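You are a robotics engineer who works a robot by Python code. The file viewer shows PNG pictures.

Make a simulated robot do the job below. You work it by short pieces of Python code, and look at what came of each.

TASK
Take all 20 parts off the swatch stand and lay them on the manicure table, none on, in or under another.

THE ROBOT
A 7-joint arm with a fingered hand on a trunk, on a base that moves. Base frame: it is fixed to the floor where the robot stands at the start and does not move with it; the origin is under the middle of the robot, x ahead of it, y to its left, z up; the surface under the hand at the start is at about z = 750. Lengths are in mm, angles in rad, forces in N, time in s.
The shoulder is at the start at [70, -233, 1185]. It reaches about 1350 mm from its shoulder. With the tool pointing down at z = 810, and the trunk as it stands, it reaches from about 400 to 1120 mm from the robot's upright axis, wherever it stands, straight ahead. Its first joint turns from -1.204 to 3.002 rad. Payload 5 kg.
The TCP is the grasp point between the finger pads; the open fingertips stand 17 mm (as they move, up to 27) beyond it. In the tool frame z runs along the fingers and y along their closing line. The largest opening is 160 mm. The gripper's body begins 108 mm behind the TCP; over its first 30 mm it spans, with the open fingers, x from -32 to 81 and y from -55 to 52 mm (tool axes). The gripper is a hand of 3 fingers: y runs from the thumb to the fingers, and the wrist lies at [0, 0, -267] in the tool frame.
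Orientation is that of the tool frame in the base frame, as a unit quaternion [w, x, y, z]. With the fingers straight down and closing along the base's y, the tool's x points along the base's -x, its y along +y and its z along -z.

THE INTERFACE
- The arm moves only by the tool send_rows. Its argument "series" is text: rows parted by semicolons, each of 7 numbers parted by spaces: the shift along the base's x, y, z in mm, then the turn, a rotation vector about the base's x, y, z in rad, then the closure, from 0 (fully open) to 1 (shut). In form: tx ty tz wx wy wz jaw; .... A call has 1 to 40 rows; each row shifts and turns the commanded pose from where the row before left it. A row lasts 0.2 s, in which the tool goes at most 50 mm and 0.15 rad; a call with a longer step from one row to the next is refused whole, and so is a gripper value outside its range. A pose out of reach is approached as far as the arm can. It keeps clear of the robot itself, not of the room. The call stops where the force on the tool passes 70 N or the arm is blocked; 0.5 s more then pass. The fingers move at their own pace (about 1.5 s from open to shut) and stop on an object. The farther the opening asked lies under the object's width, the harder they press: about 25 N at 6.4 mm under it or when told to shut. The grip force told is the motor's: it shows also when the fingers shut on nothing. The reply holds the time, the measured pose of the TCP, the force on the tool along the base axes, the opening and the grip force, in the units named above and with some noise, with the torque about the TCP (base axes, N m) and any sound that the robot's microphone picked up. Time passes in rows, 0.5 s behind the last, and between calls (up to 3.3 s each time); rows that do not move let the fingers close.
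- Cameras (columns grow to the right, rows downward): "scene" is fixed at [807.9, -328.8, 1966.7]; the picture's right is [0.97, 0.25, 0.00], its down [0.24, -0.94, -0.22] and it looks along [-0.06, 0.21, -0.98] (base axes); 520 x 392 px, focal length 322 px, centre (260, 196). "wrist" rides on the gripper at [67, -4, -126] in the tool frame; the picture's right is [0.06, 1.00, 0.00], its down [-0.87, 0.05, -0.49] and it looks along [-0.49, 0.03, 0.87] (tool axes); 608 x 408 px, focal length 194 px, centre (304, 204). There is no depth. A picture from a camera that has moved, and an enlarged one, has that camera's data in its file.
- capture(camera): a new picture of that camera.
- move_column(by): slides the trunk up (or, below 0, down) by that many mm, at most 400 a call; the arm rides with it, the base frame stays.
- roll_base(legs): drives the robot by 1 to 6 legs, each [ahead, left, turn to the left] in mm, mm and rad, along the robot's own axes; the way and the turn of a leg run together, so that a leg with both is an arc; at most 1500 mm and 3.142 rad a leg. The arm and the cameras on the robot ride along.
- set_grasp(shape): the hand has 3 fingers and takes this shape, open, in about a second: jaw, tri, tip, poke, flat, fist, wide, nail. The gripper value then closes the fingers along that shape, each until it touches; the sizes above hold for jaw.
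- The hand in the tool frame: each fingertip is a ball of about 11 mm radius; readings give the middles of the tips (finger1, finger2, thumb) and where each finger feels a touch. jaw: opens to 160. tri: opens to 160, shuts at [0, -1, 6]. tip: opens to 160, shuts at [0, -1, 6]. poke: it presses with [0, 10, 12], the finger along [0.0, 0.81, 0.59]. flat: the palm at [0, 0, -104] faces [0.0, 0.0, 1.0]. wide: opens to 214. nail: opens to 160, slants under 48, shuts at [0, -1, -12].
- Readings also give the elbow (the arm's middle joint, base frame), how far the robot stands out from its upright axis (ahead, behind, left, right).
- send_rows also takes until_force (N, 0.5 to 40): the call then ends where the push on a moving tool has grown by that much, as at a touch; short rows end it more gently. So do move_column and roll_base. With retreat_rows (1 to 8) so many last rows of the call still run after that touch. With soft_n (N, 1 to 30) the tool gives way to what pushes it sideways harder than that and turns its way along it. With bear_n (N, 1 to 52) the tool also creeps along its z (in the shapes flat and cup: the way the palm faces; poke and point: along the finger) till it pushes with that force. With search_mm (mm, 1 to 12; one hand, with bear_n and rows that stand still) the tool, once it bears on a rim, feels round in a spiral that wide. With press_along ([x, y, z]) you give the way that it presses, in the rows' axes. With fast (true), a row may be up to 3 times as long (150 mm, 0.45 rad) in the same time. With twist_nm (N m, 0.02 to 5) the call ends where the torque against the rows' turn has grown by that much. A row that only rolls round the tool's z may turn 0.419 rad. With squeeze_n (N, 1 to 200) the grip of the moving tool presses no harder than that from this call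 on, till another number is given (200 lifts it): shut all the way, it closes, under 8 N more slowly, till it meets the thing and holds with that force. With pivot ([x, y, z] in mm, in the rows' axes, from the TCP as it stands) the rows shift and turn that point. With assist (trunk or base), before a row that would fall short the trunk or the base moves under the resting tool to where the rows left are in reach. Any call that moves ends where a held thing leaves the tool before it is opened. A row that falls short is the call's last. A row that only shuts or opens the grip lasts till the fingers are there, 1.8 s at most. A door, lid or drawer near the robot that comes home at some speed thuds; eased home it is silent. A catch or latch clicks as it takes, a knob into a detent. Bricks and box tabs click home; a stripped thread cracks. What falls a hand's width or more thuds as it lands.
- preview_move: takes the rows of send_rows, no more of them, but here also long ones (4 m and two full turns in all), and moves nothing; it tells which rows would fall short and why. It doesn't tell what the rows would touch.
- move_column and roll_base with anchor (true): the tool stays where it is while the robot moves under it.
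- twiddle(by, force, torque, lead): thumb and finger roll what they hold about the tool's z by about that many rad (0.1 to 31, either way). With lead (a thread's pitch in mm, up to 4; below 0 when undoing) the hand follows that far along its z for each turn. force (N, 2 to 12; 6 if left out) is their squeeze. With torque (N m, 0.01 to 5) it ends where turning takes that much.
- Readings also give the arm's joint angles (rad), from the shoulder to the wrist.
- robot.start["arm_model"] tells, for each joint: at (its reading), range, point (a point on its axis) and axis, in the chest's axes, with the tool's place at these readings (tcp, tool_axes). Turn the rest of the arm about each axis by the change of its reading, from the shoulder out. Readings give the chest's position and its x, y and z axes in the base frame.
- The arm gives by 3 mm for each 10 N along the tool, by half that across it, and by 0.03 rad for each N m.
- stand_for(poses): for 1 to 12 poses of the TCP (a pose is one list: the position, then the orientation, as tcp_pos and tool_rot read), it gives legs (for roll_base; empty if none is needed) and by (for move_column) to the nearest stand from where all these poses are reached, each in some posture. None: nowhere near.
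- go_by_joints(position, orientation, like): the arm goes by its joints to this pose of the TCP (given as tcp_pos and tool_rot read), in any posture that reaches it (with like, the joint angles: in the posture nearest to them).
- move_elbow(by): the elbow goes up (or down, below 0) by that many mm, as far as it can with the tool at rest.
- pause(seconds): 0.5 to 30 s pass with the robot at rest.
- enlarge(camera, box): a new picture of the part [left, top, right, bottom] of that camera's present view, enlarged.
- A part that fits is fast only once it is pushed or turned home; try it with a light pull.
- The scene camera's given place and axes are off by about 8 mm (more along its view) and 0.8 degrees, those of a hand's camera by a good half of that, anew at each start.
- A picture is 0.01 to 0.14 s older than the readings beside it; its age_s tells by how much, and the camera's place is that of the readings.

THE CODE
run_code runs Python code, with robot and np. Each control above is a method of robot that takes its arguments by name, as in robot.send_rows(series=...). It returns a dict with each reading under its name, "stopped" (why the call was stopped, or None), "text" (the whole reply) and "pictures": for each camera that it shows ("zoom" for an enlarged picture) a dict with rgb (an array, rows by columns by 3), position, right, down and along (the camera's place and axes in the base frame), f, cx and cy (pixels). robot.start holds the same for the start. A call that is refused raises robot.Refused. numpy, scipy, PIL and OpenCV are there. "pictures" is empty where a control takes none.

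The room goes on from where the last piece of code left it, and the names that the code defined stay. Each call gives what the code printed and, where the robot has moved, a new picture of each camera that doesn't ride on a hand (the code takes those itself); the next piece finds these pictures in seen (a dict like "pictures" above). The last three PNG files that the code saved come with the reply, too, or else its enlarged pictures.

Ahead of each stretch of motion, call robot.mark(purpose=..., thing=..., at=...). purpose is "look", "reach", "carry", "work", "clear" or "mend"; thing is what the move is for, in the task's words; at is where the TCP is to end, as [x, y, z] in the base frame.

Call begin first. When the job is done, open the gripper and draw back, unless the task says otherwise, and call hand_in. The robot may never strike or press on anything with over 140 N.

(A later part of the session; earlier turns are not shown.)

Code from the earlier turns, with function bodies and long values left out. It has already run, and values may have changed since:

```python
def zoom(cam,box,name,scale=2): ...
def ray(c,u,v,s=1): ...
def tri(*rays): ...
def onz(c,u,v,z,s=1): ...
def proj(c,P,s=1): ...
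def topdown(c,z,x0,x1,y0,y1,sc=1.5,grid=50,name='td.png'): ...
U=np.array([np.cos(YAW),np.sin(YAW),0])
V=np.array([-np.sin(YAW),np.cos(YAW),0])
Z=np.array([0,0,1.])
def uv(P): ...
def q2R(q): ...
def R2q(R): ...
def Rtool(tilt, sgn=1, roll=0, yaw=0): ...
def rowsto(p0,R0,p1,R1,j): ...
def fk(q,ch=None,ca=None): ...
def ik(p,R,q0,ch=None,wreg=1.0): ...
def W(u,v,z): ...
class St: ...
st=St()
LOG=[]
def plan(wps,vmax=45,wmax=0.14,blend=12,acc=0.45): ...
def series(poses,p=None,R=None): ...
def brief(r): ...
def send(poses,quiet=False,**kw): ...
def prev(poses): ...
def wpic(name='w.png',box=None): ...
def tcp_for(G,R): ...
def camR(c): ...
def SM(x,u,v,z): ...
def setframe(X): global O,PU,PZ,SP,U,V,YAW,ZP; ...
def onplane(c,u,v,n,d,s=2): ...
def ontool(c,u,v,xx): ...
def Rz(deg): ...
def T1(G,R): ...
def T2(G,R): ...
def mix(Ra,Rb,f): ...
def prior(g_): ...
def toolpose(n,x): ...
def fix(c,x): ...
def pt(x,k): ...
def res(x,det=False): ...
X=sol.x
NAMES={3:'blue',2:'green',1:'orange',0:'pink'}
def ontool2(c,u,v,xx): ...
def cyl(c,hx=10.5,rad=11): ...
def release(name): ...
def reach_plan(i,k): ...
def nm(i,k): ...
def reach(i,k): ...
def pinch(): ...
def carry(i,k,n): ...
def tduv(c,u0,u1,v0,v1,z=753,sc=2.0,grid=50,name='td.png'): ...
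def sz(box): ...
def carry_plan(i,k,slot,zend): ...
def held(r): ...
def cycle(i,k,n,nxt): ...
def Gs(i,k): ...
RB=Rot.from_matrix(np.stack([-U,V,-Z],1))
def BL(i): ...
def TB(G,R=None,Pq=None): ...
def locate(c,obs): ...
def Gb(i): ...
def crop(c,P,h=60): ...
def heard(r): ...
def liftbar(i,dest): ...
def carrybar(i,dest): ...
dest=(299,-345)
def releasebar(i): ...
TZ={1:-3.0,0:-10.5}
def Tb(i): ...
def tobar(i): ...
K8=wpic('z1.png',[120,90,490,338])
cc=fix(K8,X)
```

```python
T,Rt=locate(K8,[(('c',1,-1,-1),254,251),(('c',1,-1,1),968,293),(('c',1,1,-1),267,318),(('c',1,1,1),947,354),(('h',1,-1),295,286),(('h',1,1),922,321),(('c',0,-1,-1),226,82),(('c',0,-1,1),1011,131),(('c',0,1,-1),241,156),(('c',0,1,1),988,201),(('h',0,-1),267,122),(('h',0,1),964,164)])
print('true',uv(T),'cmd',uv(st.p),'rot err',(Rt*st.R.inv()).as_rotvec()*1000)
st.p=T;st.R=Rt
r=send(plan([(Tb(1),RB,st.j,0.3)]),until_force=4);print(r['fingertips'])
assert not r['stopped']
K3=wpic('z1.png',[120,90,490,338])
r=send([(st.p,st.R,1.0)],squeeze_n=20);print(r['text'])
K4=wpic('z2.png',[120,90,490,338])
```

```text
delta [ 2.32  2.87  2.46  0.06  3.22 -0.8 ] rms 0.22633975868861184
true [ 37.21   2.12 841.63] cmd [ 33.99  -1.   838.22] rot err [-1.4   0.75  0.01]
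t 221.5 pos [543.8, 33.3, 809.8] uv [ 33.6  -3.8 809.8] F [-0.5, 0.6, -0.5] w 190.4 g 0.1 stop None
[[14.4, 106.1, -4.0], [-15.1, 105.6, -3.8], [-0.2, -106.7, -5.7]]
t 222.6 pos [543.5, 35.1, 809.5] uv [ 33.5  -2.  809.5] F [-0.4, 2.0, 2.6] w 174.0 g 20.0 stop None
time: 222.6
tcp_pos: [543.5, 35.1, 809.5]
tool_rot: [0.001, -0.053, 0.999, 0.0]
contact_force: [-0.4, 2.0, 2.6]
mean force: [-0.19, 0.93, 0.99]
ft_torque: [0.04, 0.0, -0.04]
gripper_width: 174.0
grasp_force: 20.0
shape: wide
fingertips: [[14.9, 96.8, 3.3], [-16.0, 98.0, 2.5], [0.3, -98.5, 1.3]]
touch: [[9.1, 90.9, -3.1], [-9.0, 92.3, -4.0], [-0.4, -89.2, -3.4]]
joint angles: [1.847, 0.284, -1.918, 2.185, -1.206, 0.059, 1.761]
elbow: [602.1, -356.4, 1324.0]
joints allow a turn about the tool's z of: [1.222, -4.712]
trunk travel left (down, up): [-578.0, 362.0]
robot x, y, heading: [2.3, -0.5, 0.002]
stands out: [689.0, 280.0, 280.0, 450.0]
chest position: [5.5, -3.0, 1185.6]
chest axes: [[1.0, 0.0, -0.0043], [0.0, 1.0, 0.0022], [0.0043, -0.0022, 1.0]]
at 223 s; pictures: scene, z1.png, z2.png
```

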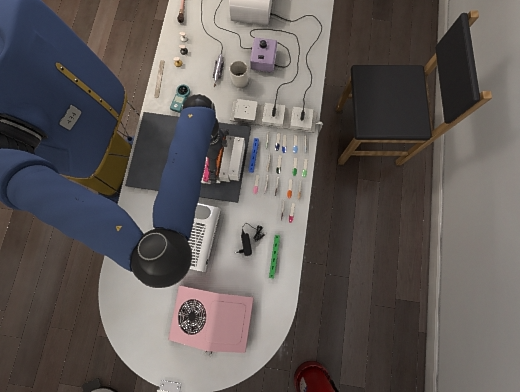

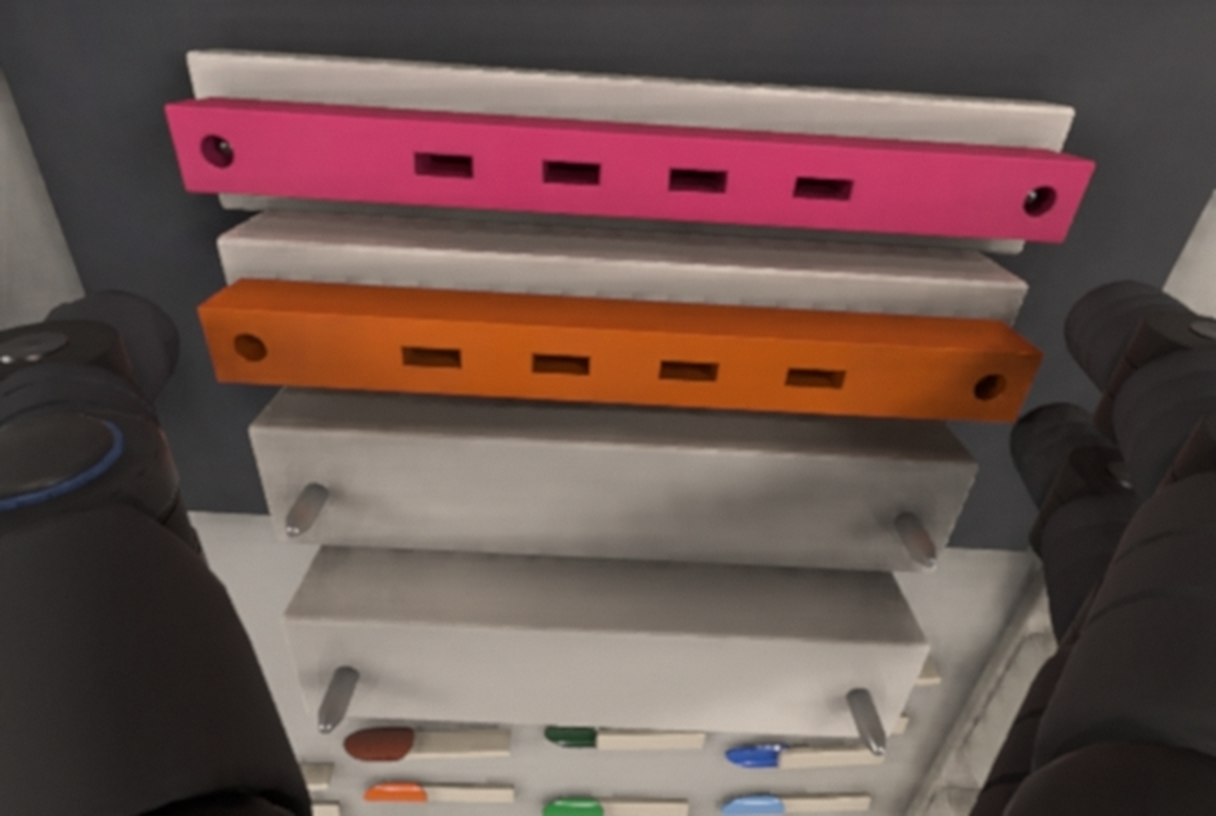

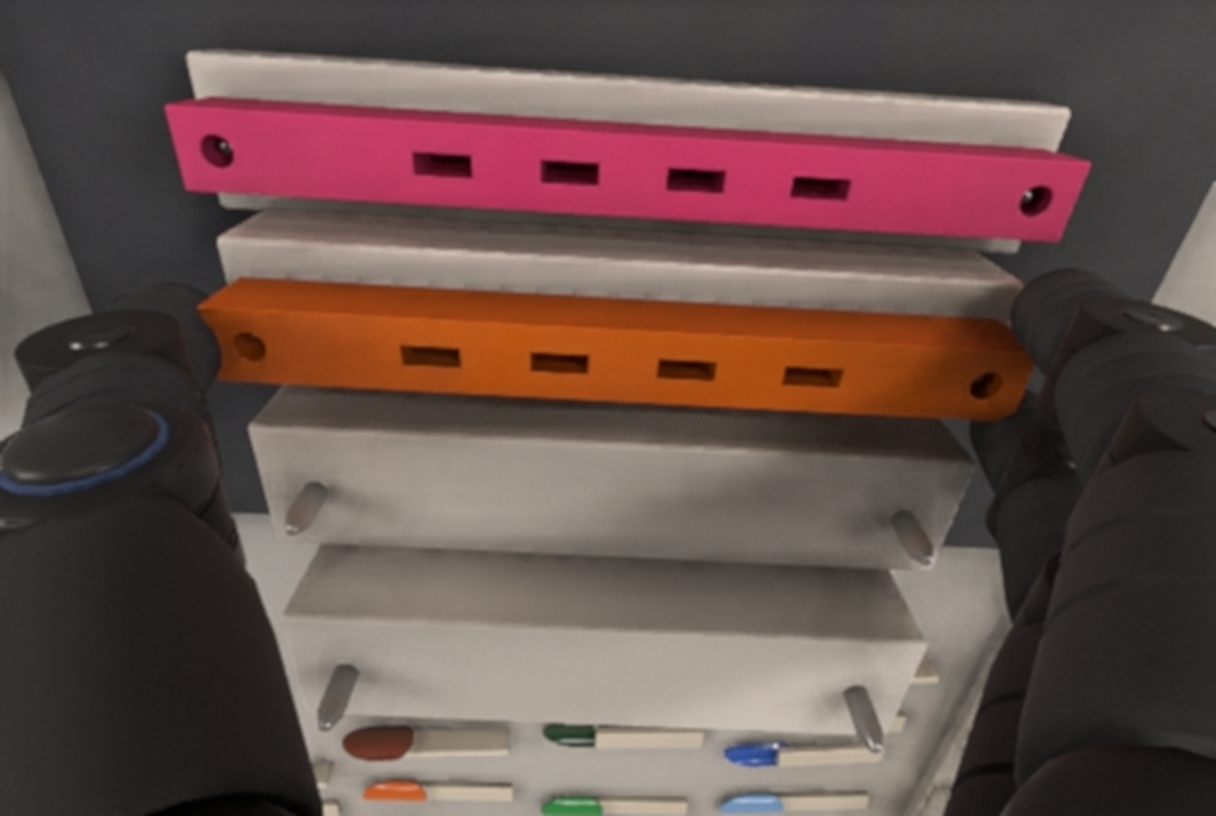

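```python
dest=(333,-350)
liftbar(1,dest)
assert all(t is not None for t in st.r['touch'])
r=carrybar(1,dest)
K6=wpic('z2.png',[100,60,510,335])
assert r['stopped']
releasebar(1); r=tobar(0)
K8=wpic('z1.png',[100,80,510,355])
```

```text
t 223.9 pos [544.8, 34.9, 826.9] uv [ 34.7  -2.4 826.9] F [1.5, 0.6, -0.6] w 173.3 g 19.6 stop None
  touch [[8.6, 91.6, -1.5], [-9.4, 91.3, -2.0], [-0.2, -88.8, -2.3]] ['heard: pop']
t 227.8 pos [875.2, -281.7, 772.1] uv [ 330.  -352.   772.1] F [0.5, -0.9, 0.2] w 173.3 g 19.9 stop None
t 229.2 pos [875.5, -282.1, 765.3] uv [ 330.2 -352.4  765.3] F [0.2, -0.1, 0.2] w 174.4 g 19.8 stop stopped in row 4: the force on the tool changed by as much as was asked; the commanded pose now lies on the row's line, as far along as the tool got
  zl 766.0 [[14.9, 95.8, 2.9], [-15.3, 97.2, 2.8], [0.2, -98.7, 1.3]] [[7.9, 90.6, -0.8], [-10.6, 90.5, -2.2], [0.3, -88.4, -2.1]] []
t 230.5 pos [875.4, -282.1, 765.5] uv [ 330.1 -352.4  765.5] F [-1.3, -0.2, -0.1] w 189.7 g 0.2 stop None
  touch None
t 234.3 pos [509.3, 32.3, 809.9] uv [ -0.8  -1.2 809.9] F [-0.8, 0.9, -0.3] w 210.7 g 0.0 stop None
[[14.5, 115.5, -10.0], [-14.8, 115.7, -10.1], [-0.3, -117.0, -14.0]]
at 234 s; pictures: scene, z2.png, z1.png
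```

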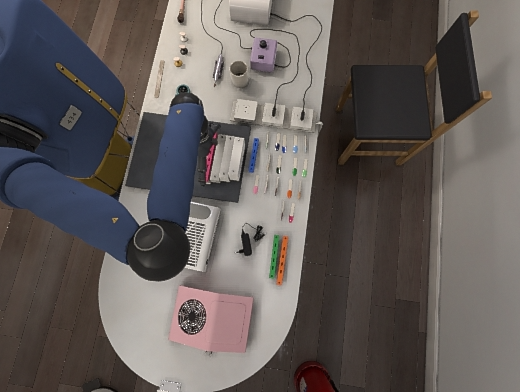

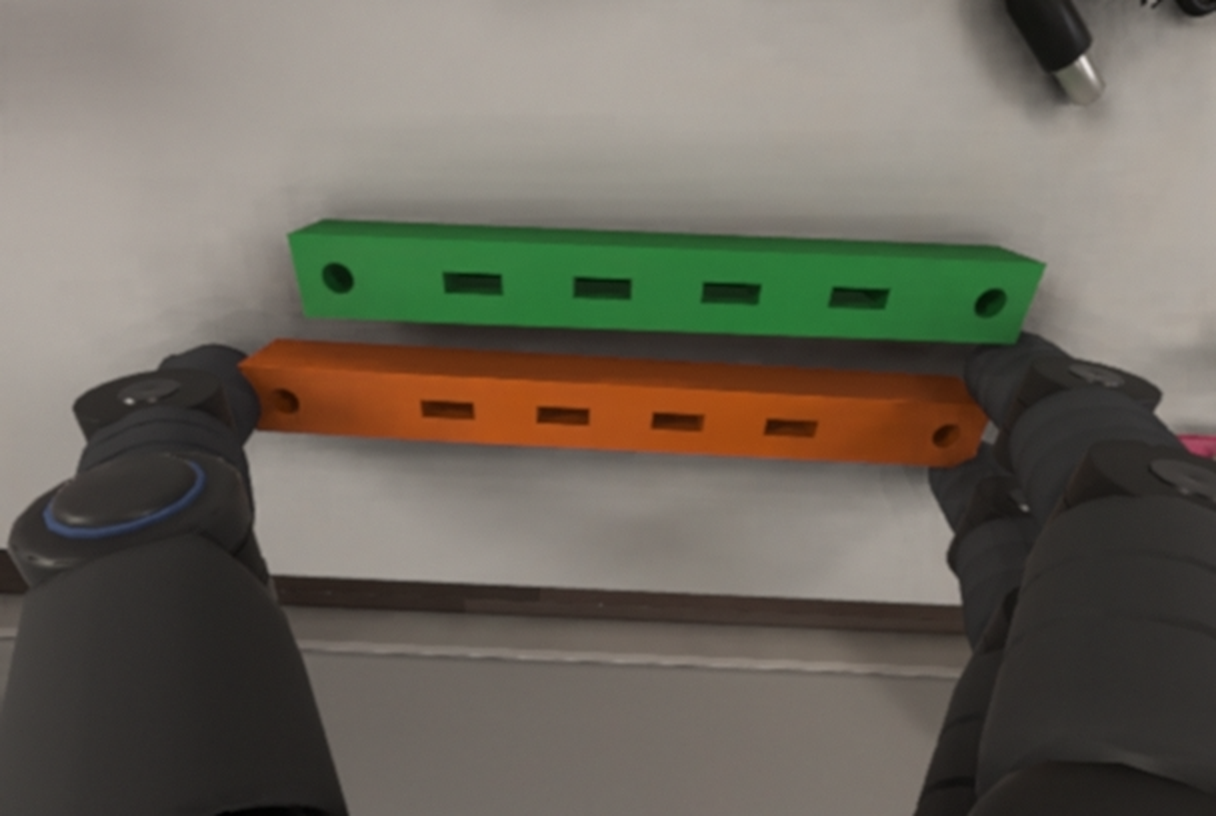

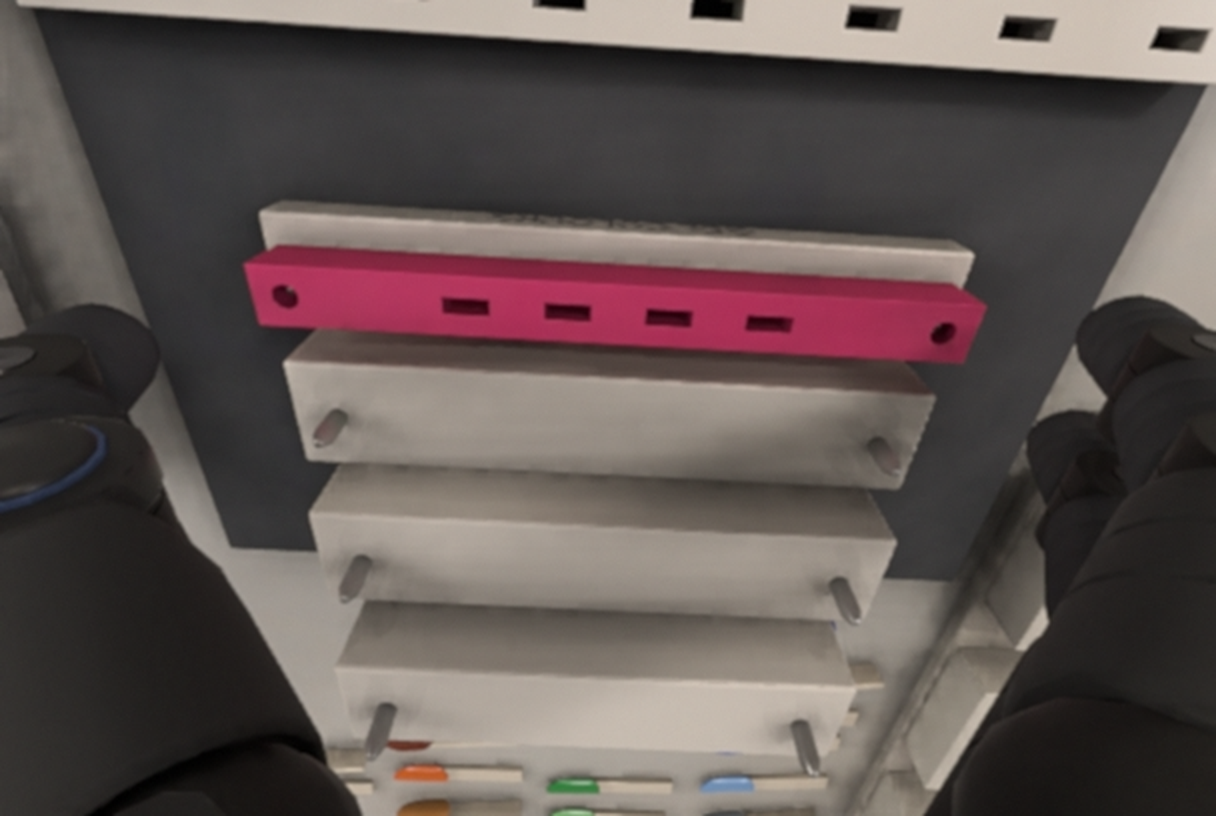

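```python
T,Rt=locate(K8,[(('c',0,-1,-1),245,265),(('c',0,-1,1),987,308),(('c',0,1,-1),260,324),(('c',0,1,1),964,362),(('h',0,-1),285,296),(('h',0,1),943,333),(('s',0,4,-1,-1),441,297),(('s',0,1,-1,1),795,318),(('s',0,1,1,1),791,332),(('s',0,4,1,-1),443,313)])
print('true',uv(T),'cmd',uv(st.p),'rot err',(Rt*st.R.inv()).as_rotvec()*1000)
st.p=T;st.R=mix(Rt,RB,0.4)
r=send(plan([(Tb(0)+V*0.5,RB,st.j,0.3)]),until_force=4);print(r['fingertips'])
assert not r['stopped']
r=send([(st.p,st.R,1.0)],squeeze_n=24);print(r['text'])
K4=wpic('z2.png',[100,80,510,355])
```

```text
delta [ 2.98  2.34  2.64  0.05 -0.87  0.8 ] rms 0.2452636849449003
true [  1.38   0.34 813.2 ] cmd [ -1.5   -1.   809.08] rot err [-1.48 -3.32  0.83]
t 235.9 pos [507.5, 32.3, 781.5] uv [ -2.6  -1.  781.5] F [0.6, 0.7, -0.6] w 210.7 g 0.0 stop None
[[14.5, 115.5, -10.0], [-14.8, 115.7, -10.1], [-0.3, -117.0, -14.0]]
t 237.0 pos [506.1, 33.0, 782.2] uv [ -3.9  -0.2 782.2] F [-0.8, -0.5, 4.7] w 193.4 g 24.0 stop None
time: 237.0
tcp_pos: [506.1, 33.0, 782.2]
tool_rot: [0.0, -0.053, 0.999, -0.001]
contact_force: [-0.8, -0.5, 4.7]
mean force: [-0.14, -0.17, 1.43]
ft_torque: [0.01, 0.02, 0.02]
gripper_width: 193.4
grasp_force: 24.0
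shape: wide
fingertips: [[14.6, 106.6, -4.4], [-15.0, 105.9, -4.5], [-0.2, -110.1, -7.0]]
touch: [[7.5, 100.6, -9.0], [-9.3, 100.3, -8.6], [-0.2, -100.1, -8.0]]
joint angles: [1.848, 0.246, -1.984, 2.244, -1.141, 0.003, 1.836]
elbow: [606.5, -337.1, 1325.3]
joints allow a turn about the tool's z of: [1.222, -4.887]
trunk travel left (down, up): [-578.0, 362.0]
robot x, y, heading: [2.3, -0.5, 0.002]
stands out: [696.0, 280.0, 280.0, 435.0]
chest position: [4.4, -3.4, 1185.3]
chest axes: [[1.0, 0.0, -0.0042], [0.0, 1.0, 0.0022], [0.0042, -0.0022, 1.0]]
at 237 s; pictures: scene, z2.png
```

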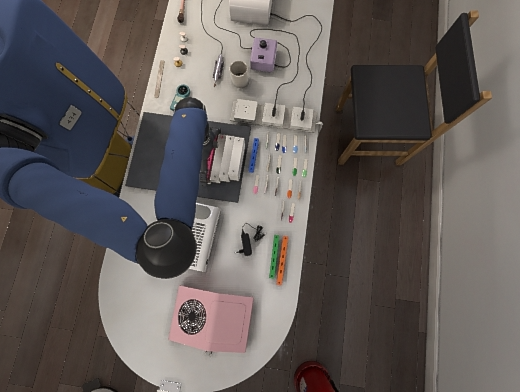

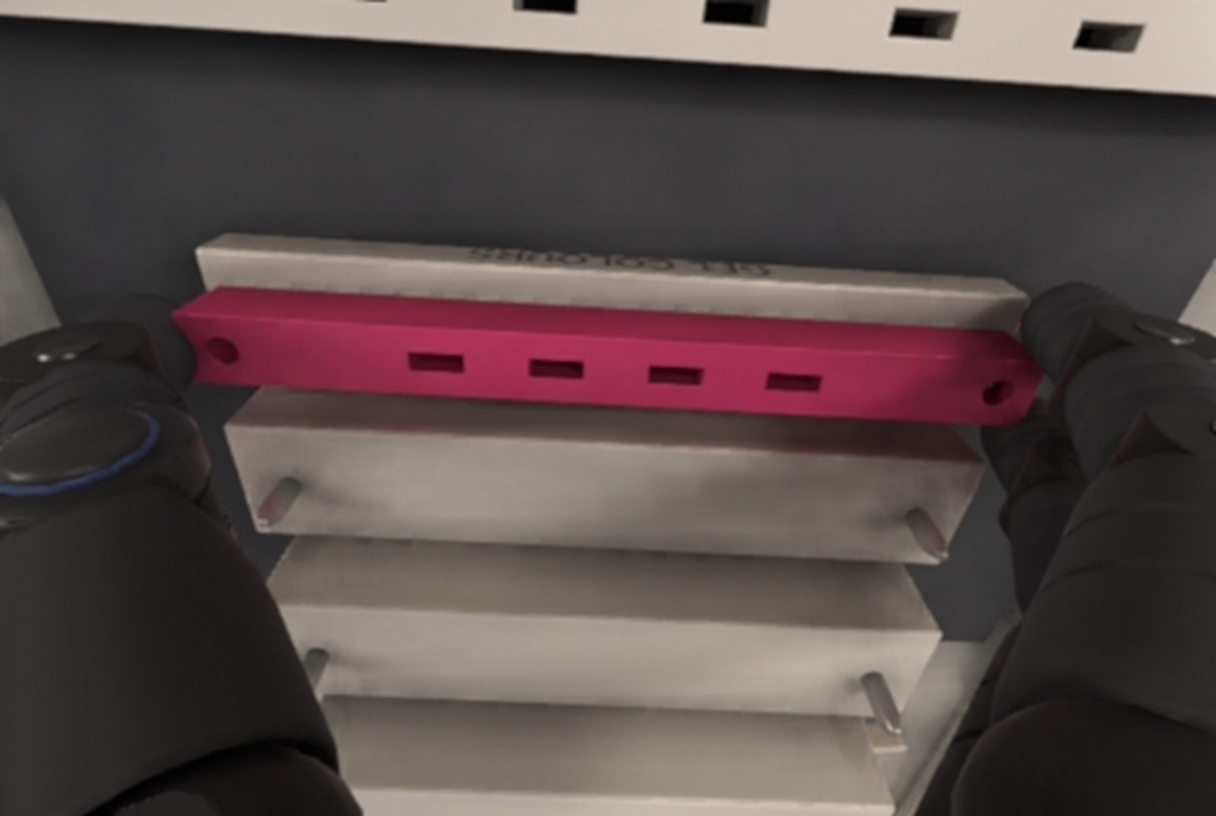

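```python
dest=(367,-354)
liftbar(0,dest); print(st.r['fingertips'])
K5=wpic('z1.png',[100,80,510,355])
```

```text
t 238.5 pos [506.3, 32.8, 798.4] uv [ -3.8  -0.4 798.4] F [0.5, -0.8, -1.3] w 193.8 g 24.2 stop None
  touch [[7.4, 101.3, -7.5], [-9.8, 101.5, -7.4], [0.1, -99.1, -8.4]] ['heard: pop']
[[14.7, 103.6, -2.8], [-15.0, 105.9, -4.5], [0.3, -108.4, -5.9]]
at 238 s; pictures: scene, z1.png
```

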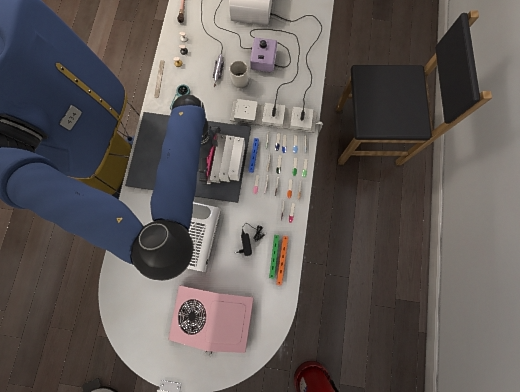

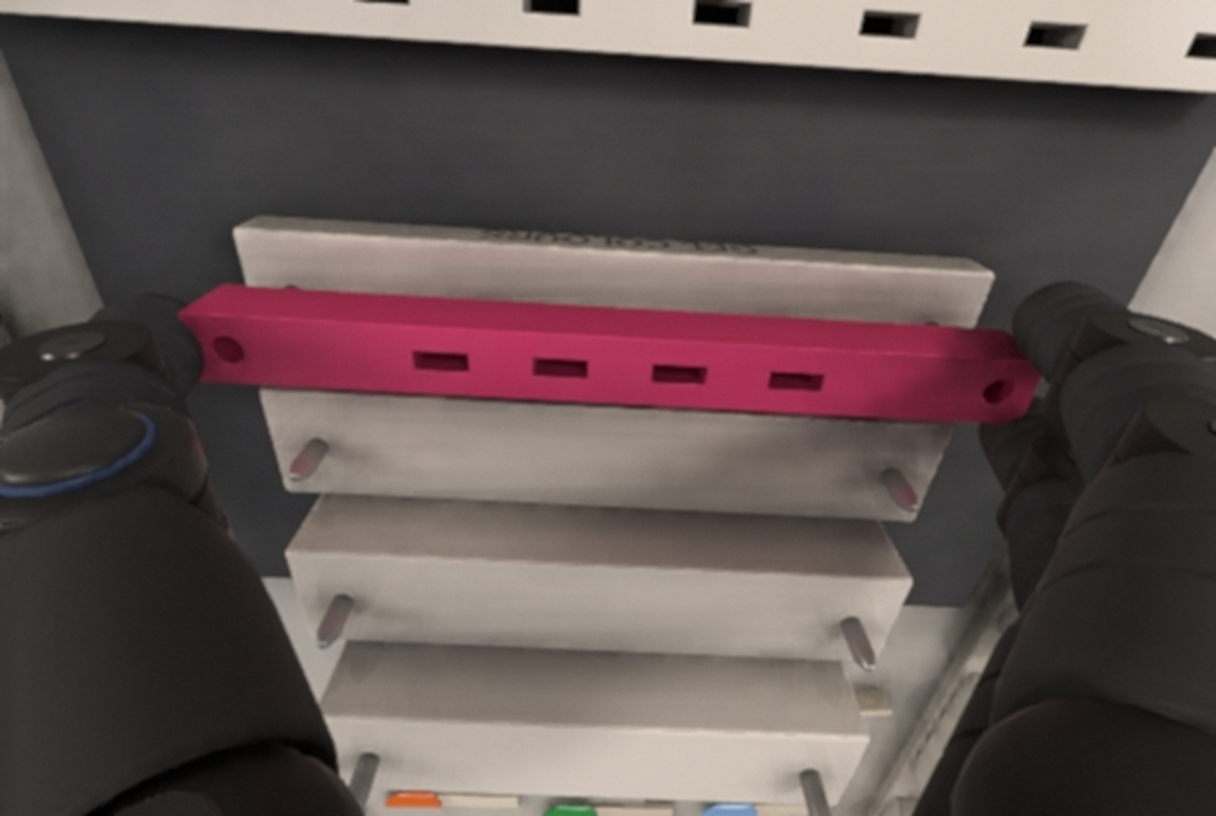

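```python
g=uv(st.p)
ps=plan([(W(g[0]+2,g[1]-6,845),RB,1.0,0.7),(W(100,-80,882),RB,1.0),(W(165,-145,882),RB,1.0),(W(dest[0]-6,dest[1]+12,828),RB,1.0),(W(*dest,792),RB,1.0,0.7),(W(*dest,771),RB,1.0,0.4)],vmax=40)
t=prev(ps);assert t.startswith('every'),t
r=send(ps);assert not r['stopped'] and r.get('touch')
r=send(plan([(W(*dest,754),RB,1.0,0.08)]),until_force=2.5);print(r['fingertips'],r.get('touch'),heard(r))
K6=wpic('z2.png',[100,60,510,335])
assert r['stopped']
releasebar(0)
p=st.p
ps=plan([(p+Z*25,RB,st.j,0.5),(p+Z*110-U*10,RB,0.0),(W(250,-380,1010),RB,0.0)])
t=prev(ps);assert t.startswith('every'),t
robot.mark(purpose='clear',thing='pink bar',at=list(map(float,W(250,-380,1010))))
r=send(ps)
wpic('z1.png')
tduv(sz([170,100,440,304]),-100,450,-500,200,sc=1.6,grid=0,name='td.png');
print([l for t in LOG for l in t.split('\n') if l.startswith('heard')])
```

```text
t 242.7 pos [908.2, -281.8, 766.1] uv [ 362.8 -355.6  766.1] F [0.1, 0.0, -0.3] w 192.8 g 23.9 stop None
t 244.2 pos [909.3, -282.1, 762.0] uv [ 363.8 -356.   762. ] F [-0.1, -0.7, 0.7] w 191.7 g 24.8 stop stopped in row 5: the force on the tool changed by as much as was asked; the commanded pose now lies on the row's line, as far along as the tool got
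[[14.9, 99.9, 0.2], [-15.2, 108.2, -4.5], [0.0, -105.6, -4.9]] [[8.1, 98.7, -4.6], [-9.6, 103.7, -7.0], [0.5, -96.4, -6.9]] []
t 245.7 pos [909.3, -282.0, 761.9] uv [ 363.8 -355.9  761.9] F [-0.4, 0.3, 0.1] w 209.7 g 0.0 stop None
  touch None
t 248.0 pos [799.9, -318.7, 1009.3] uv [ 251.2 -380.9 1009.3] F [-0.6, 0.2, 0.4] w 213.6 g 0.3 stop None
['heard: pop', 'heard: pop', 'heard: pop', 'heard: pop']
at 248 s; pictures: scene, z2.png, z1.png, td.png
```

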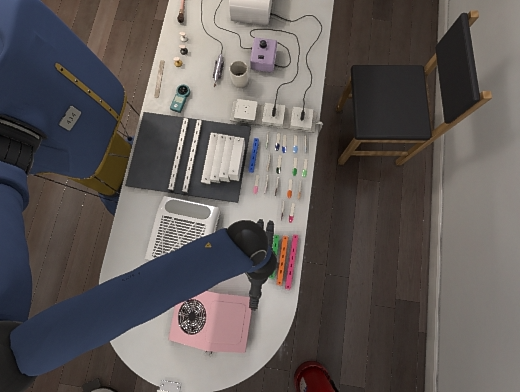

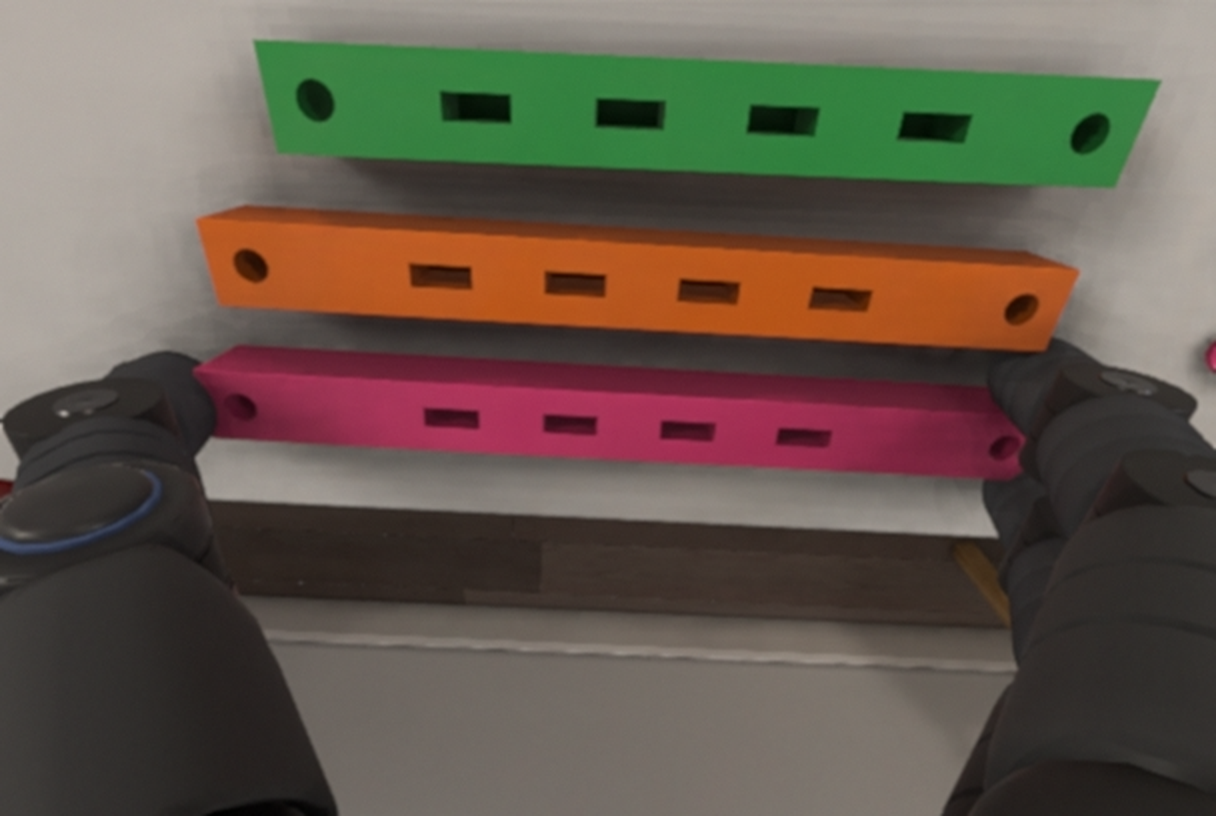

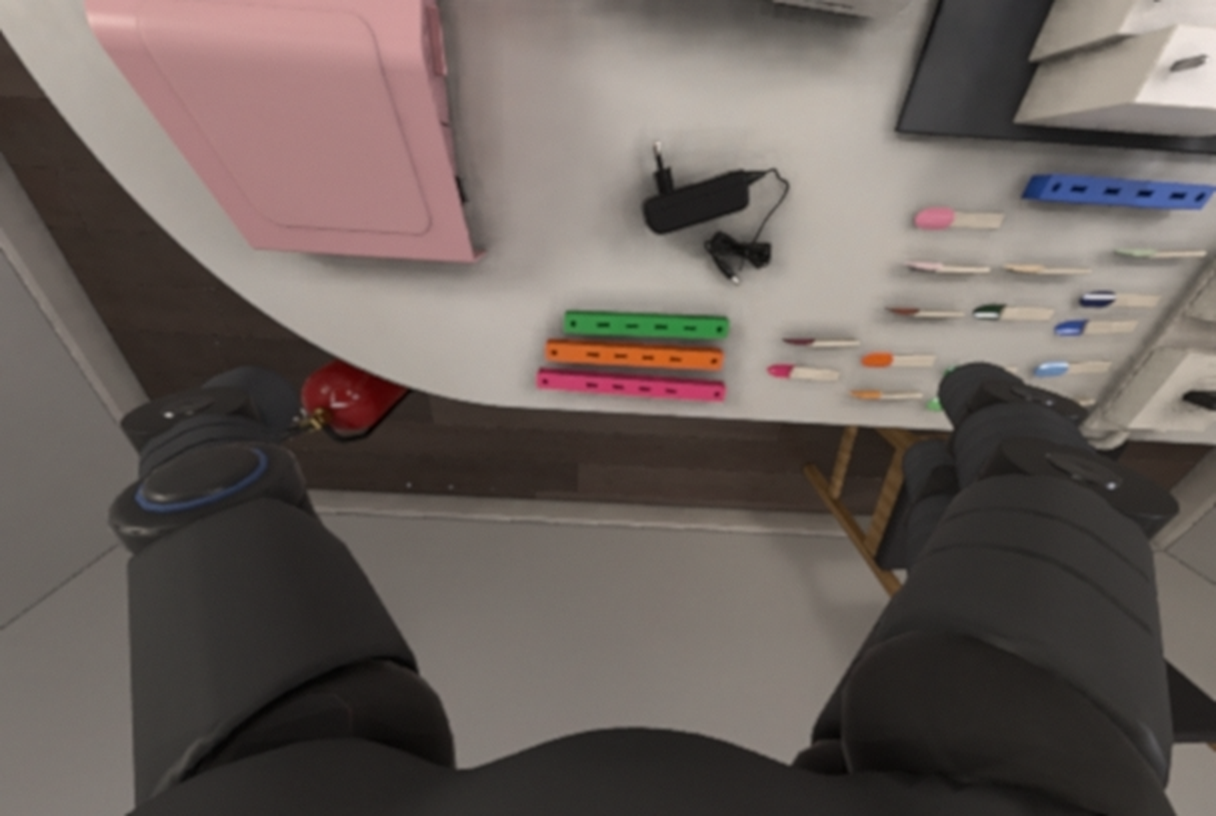

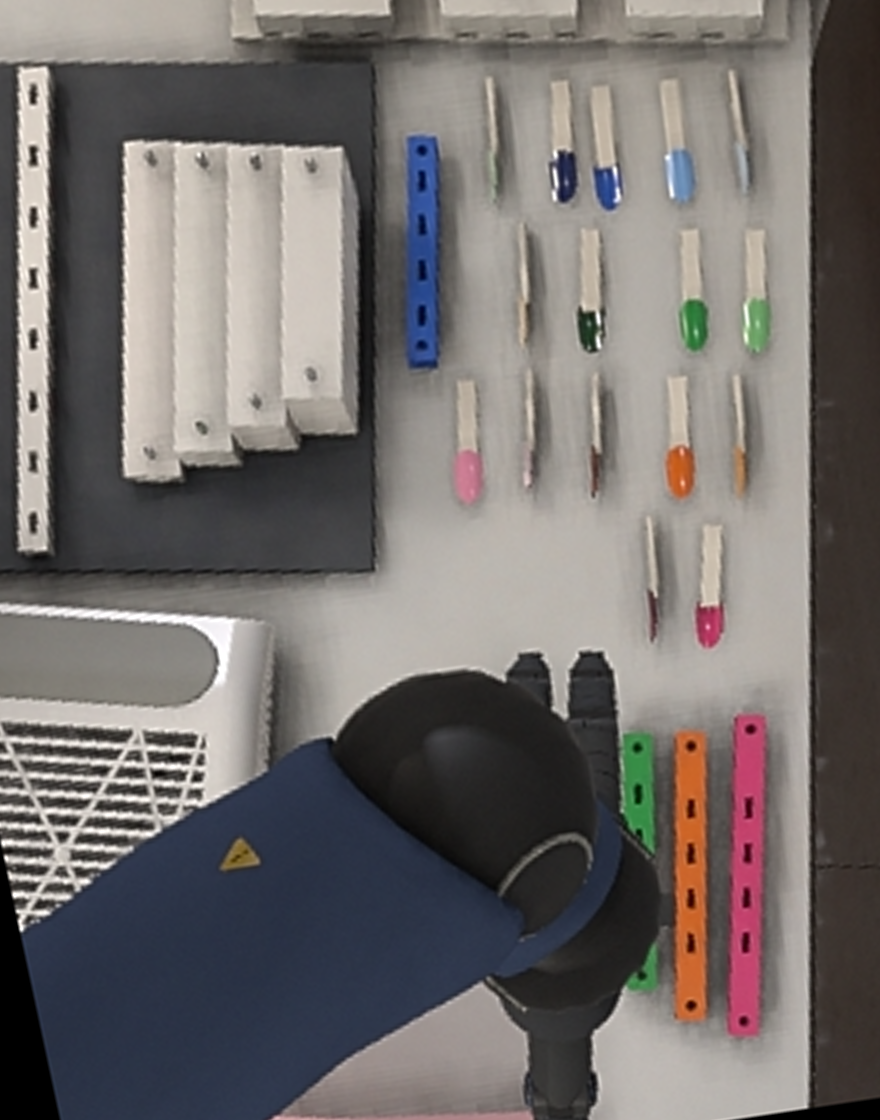

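Request:
hand_in()

```text
Handed in.
```

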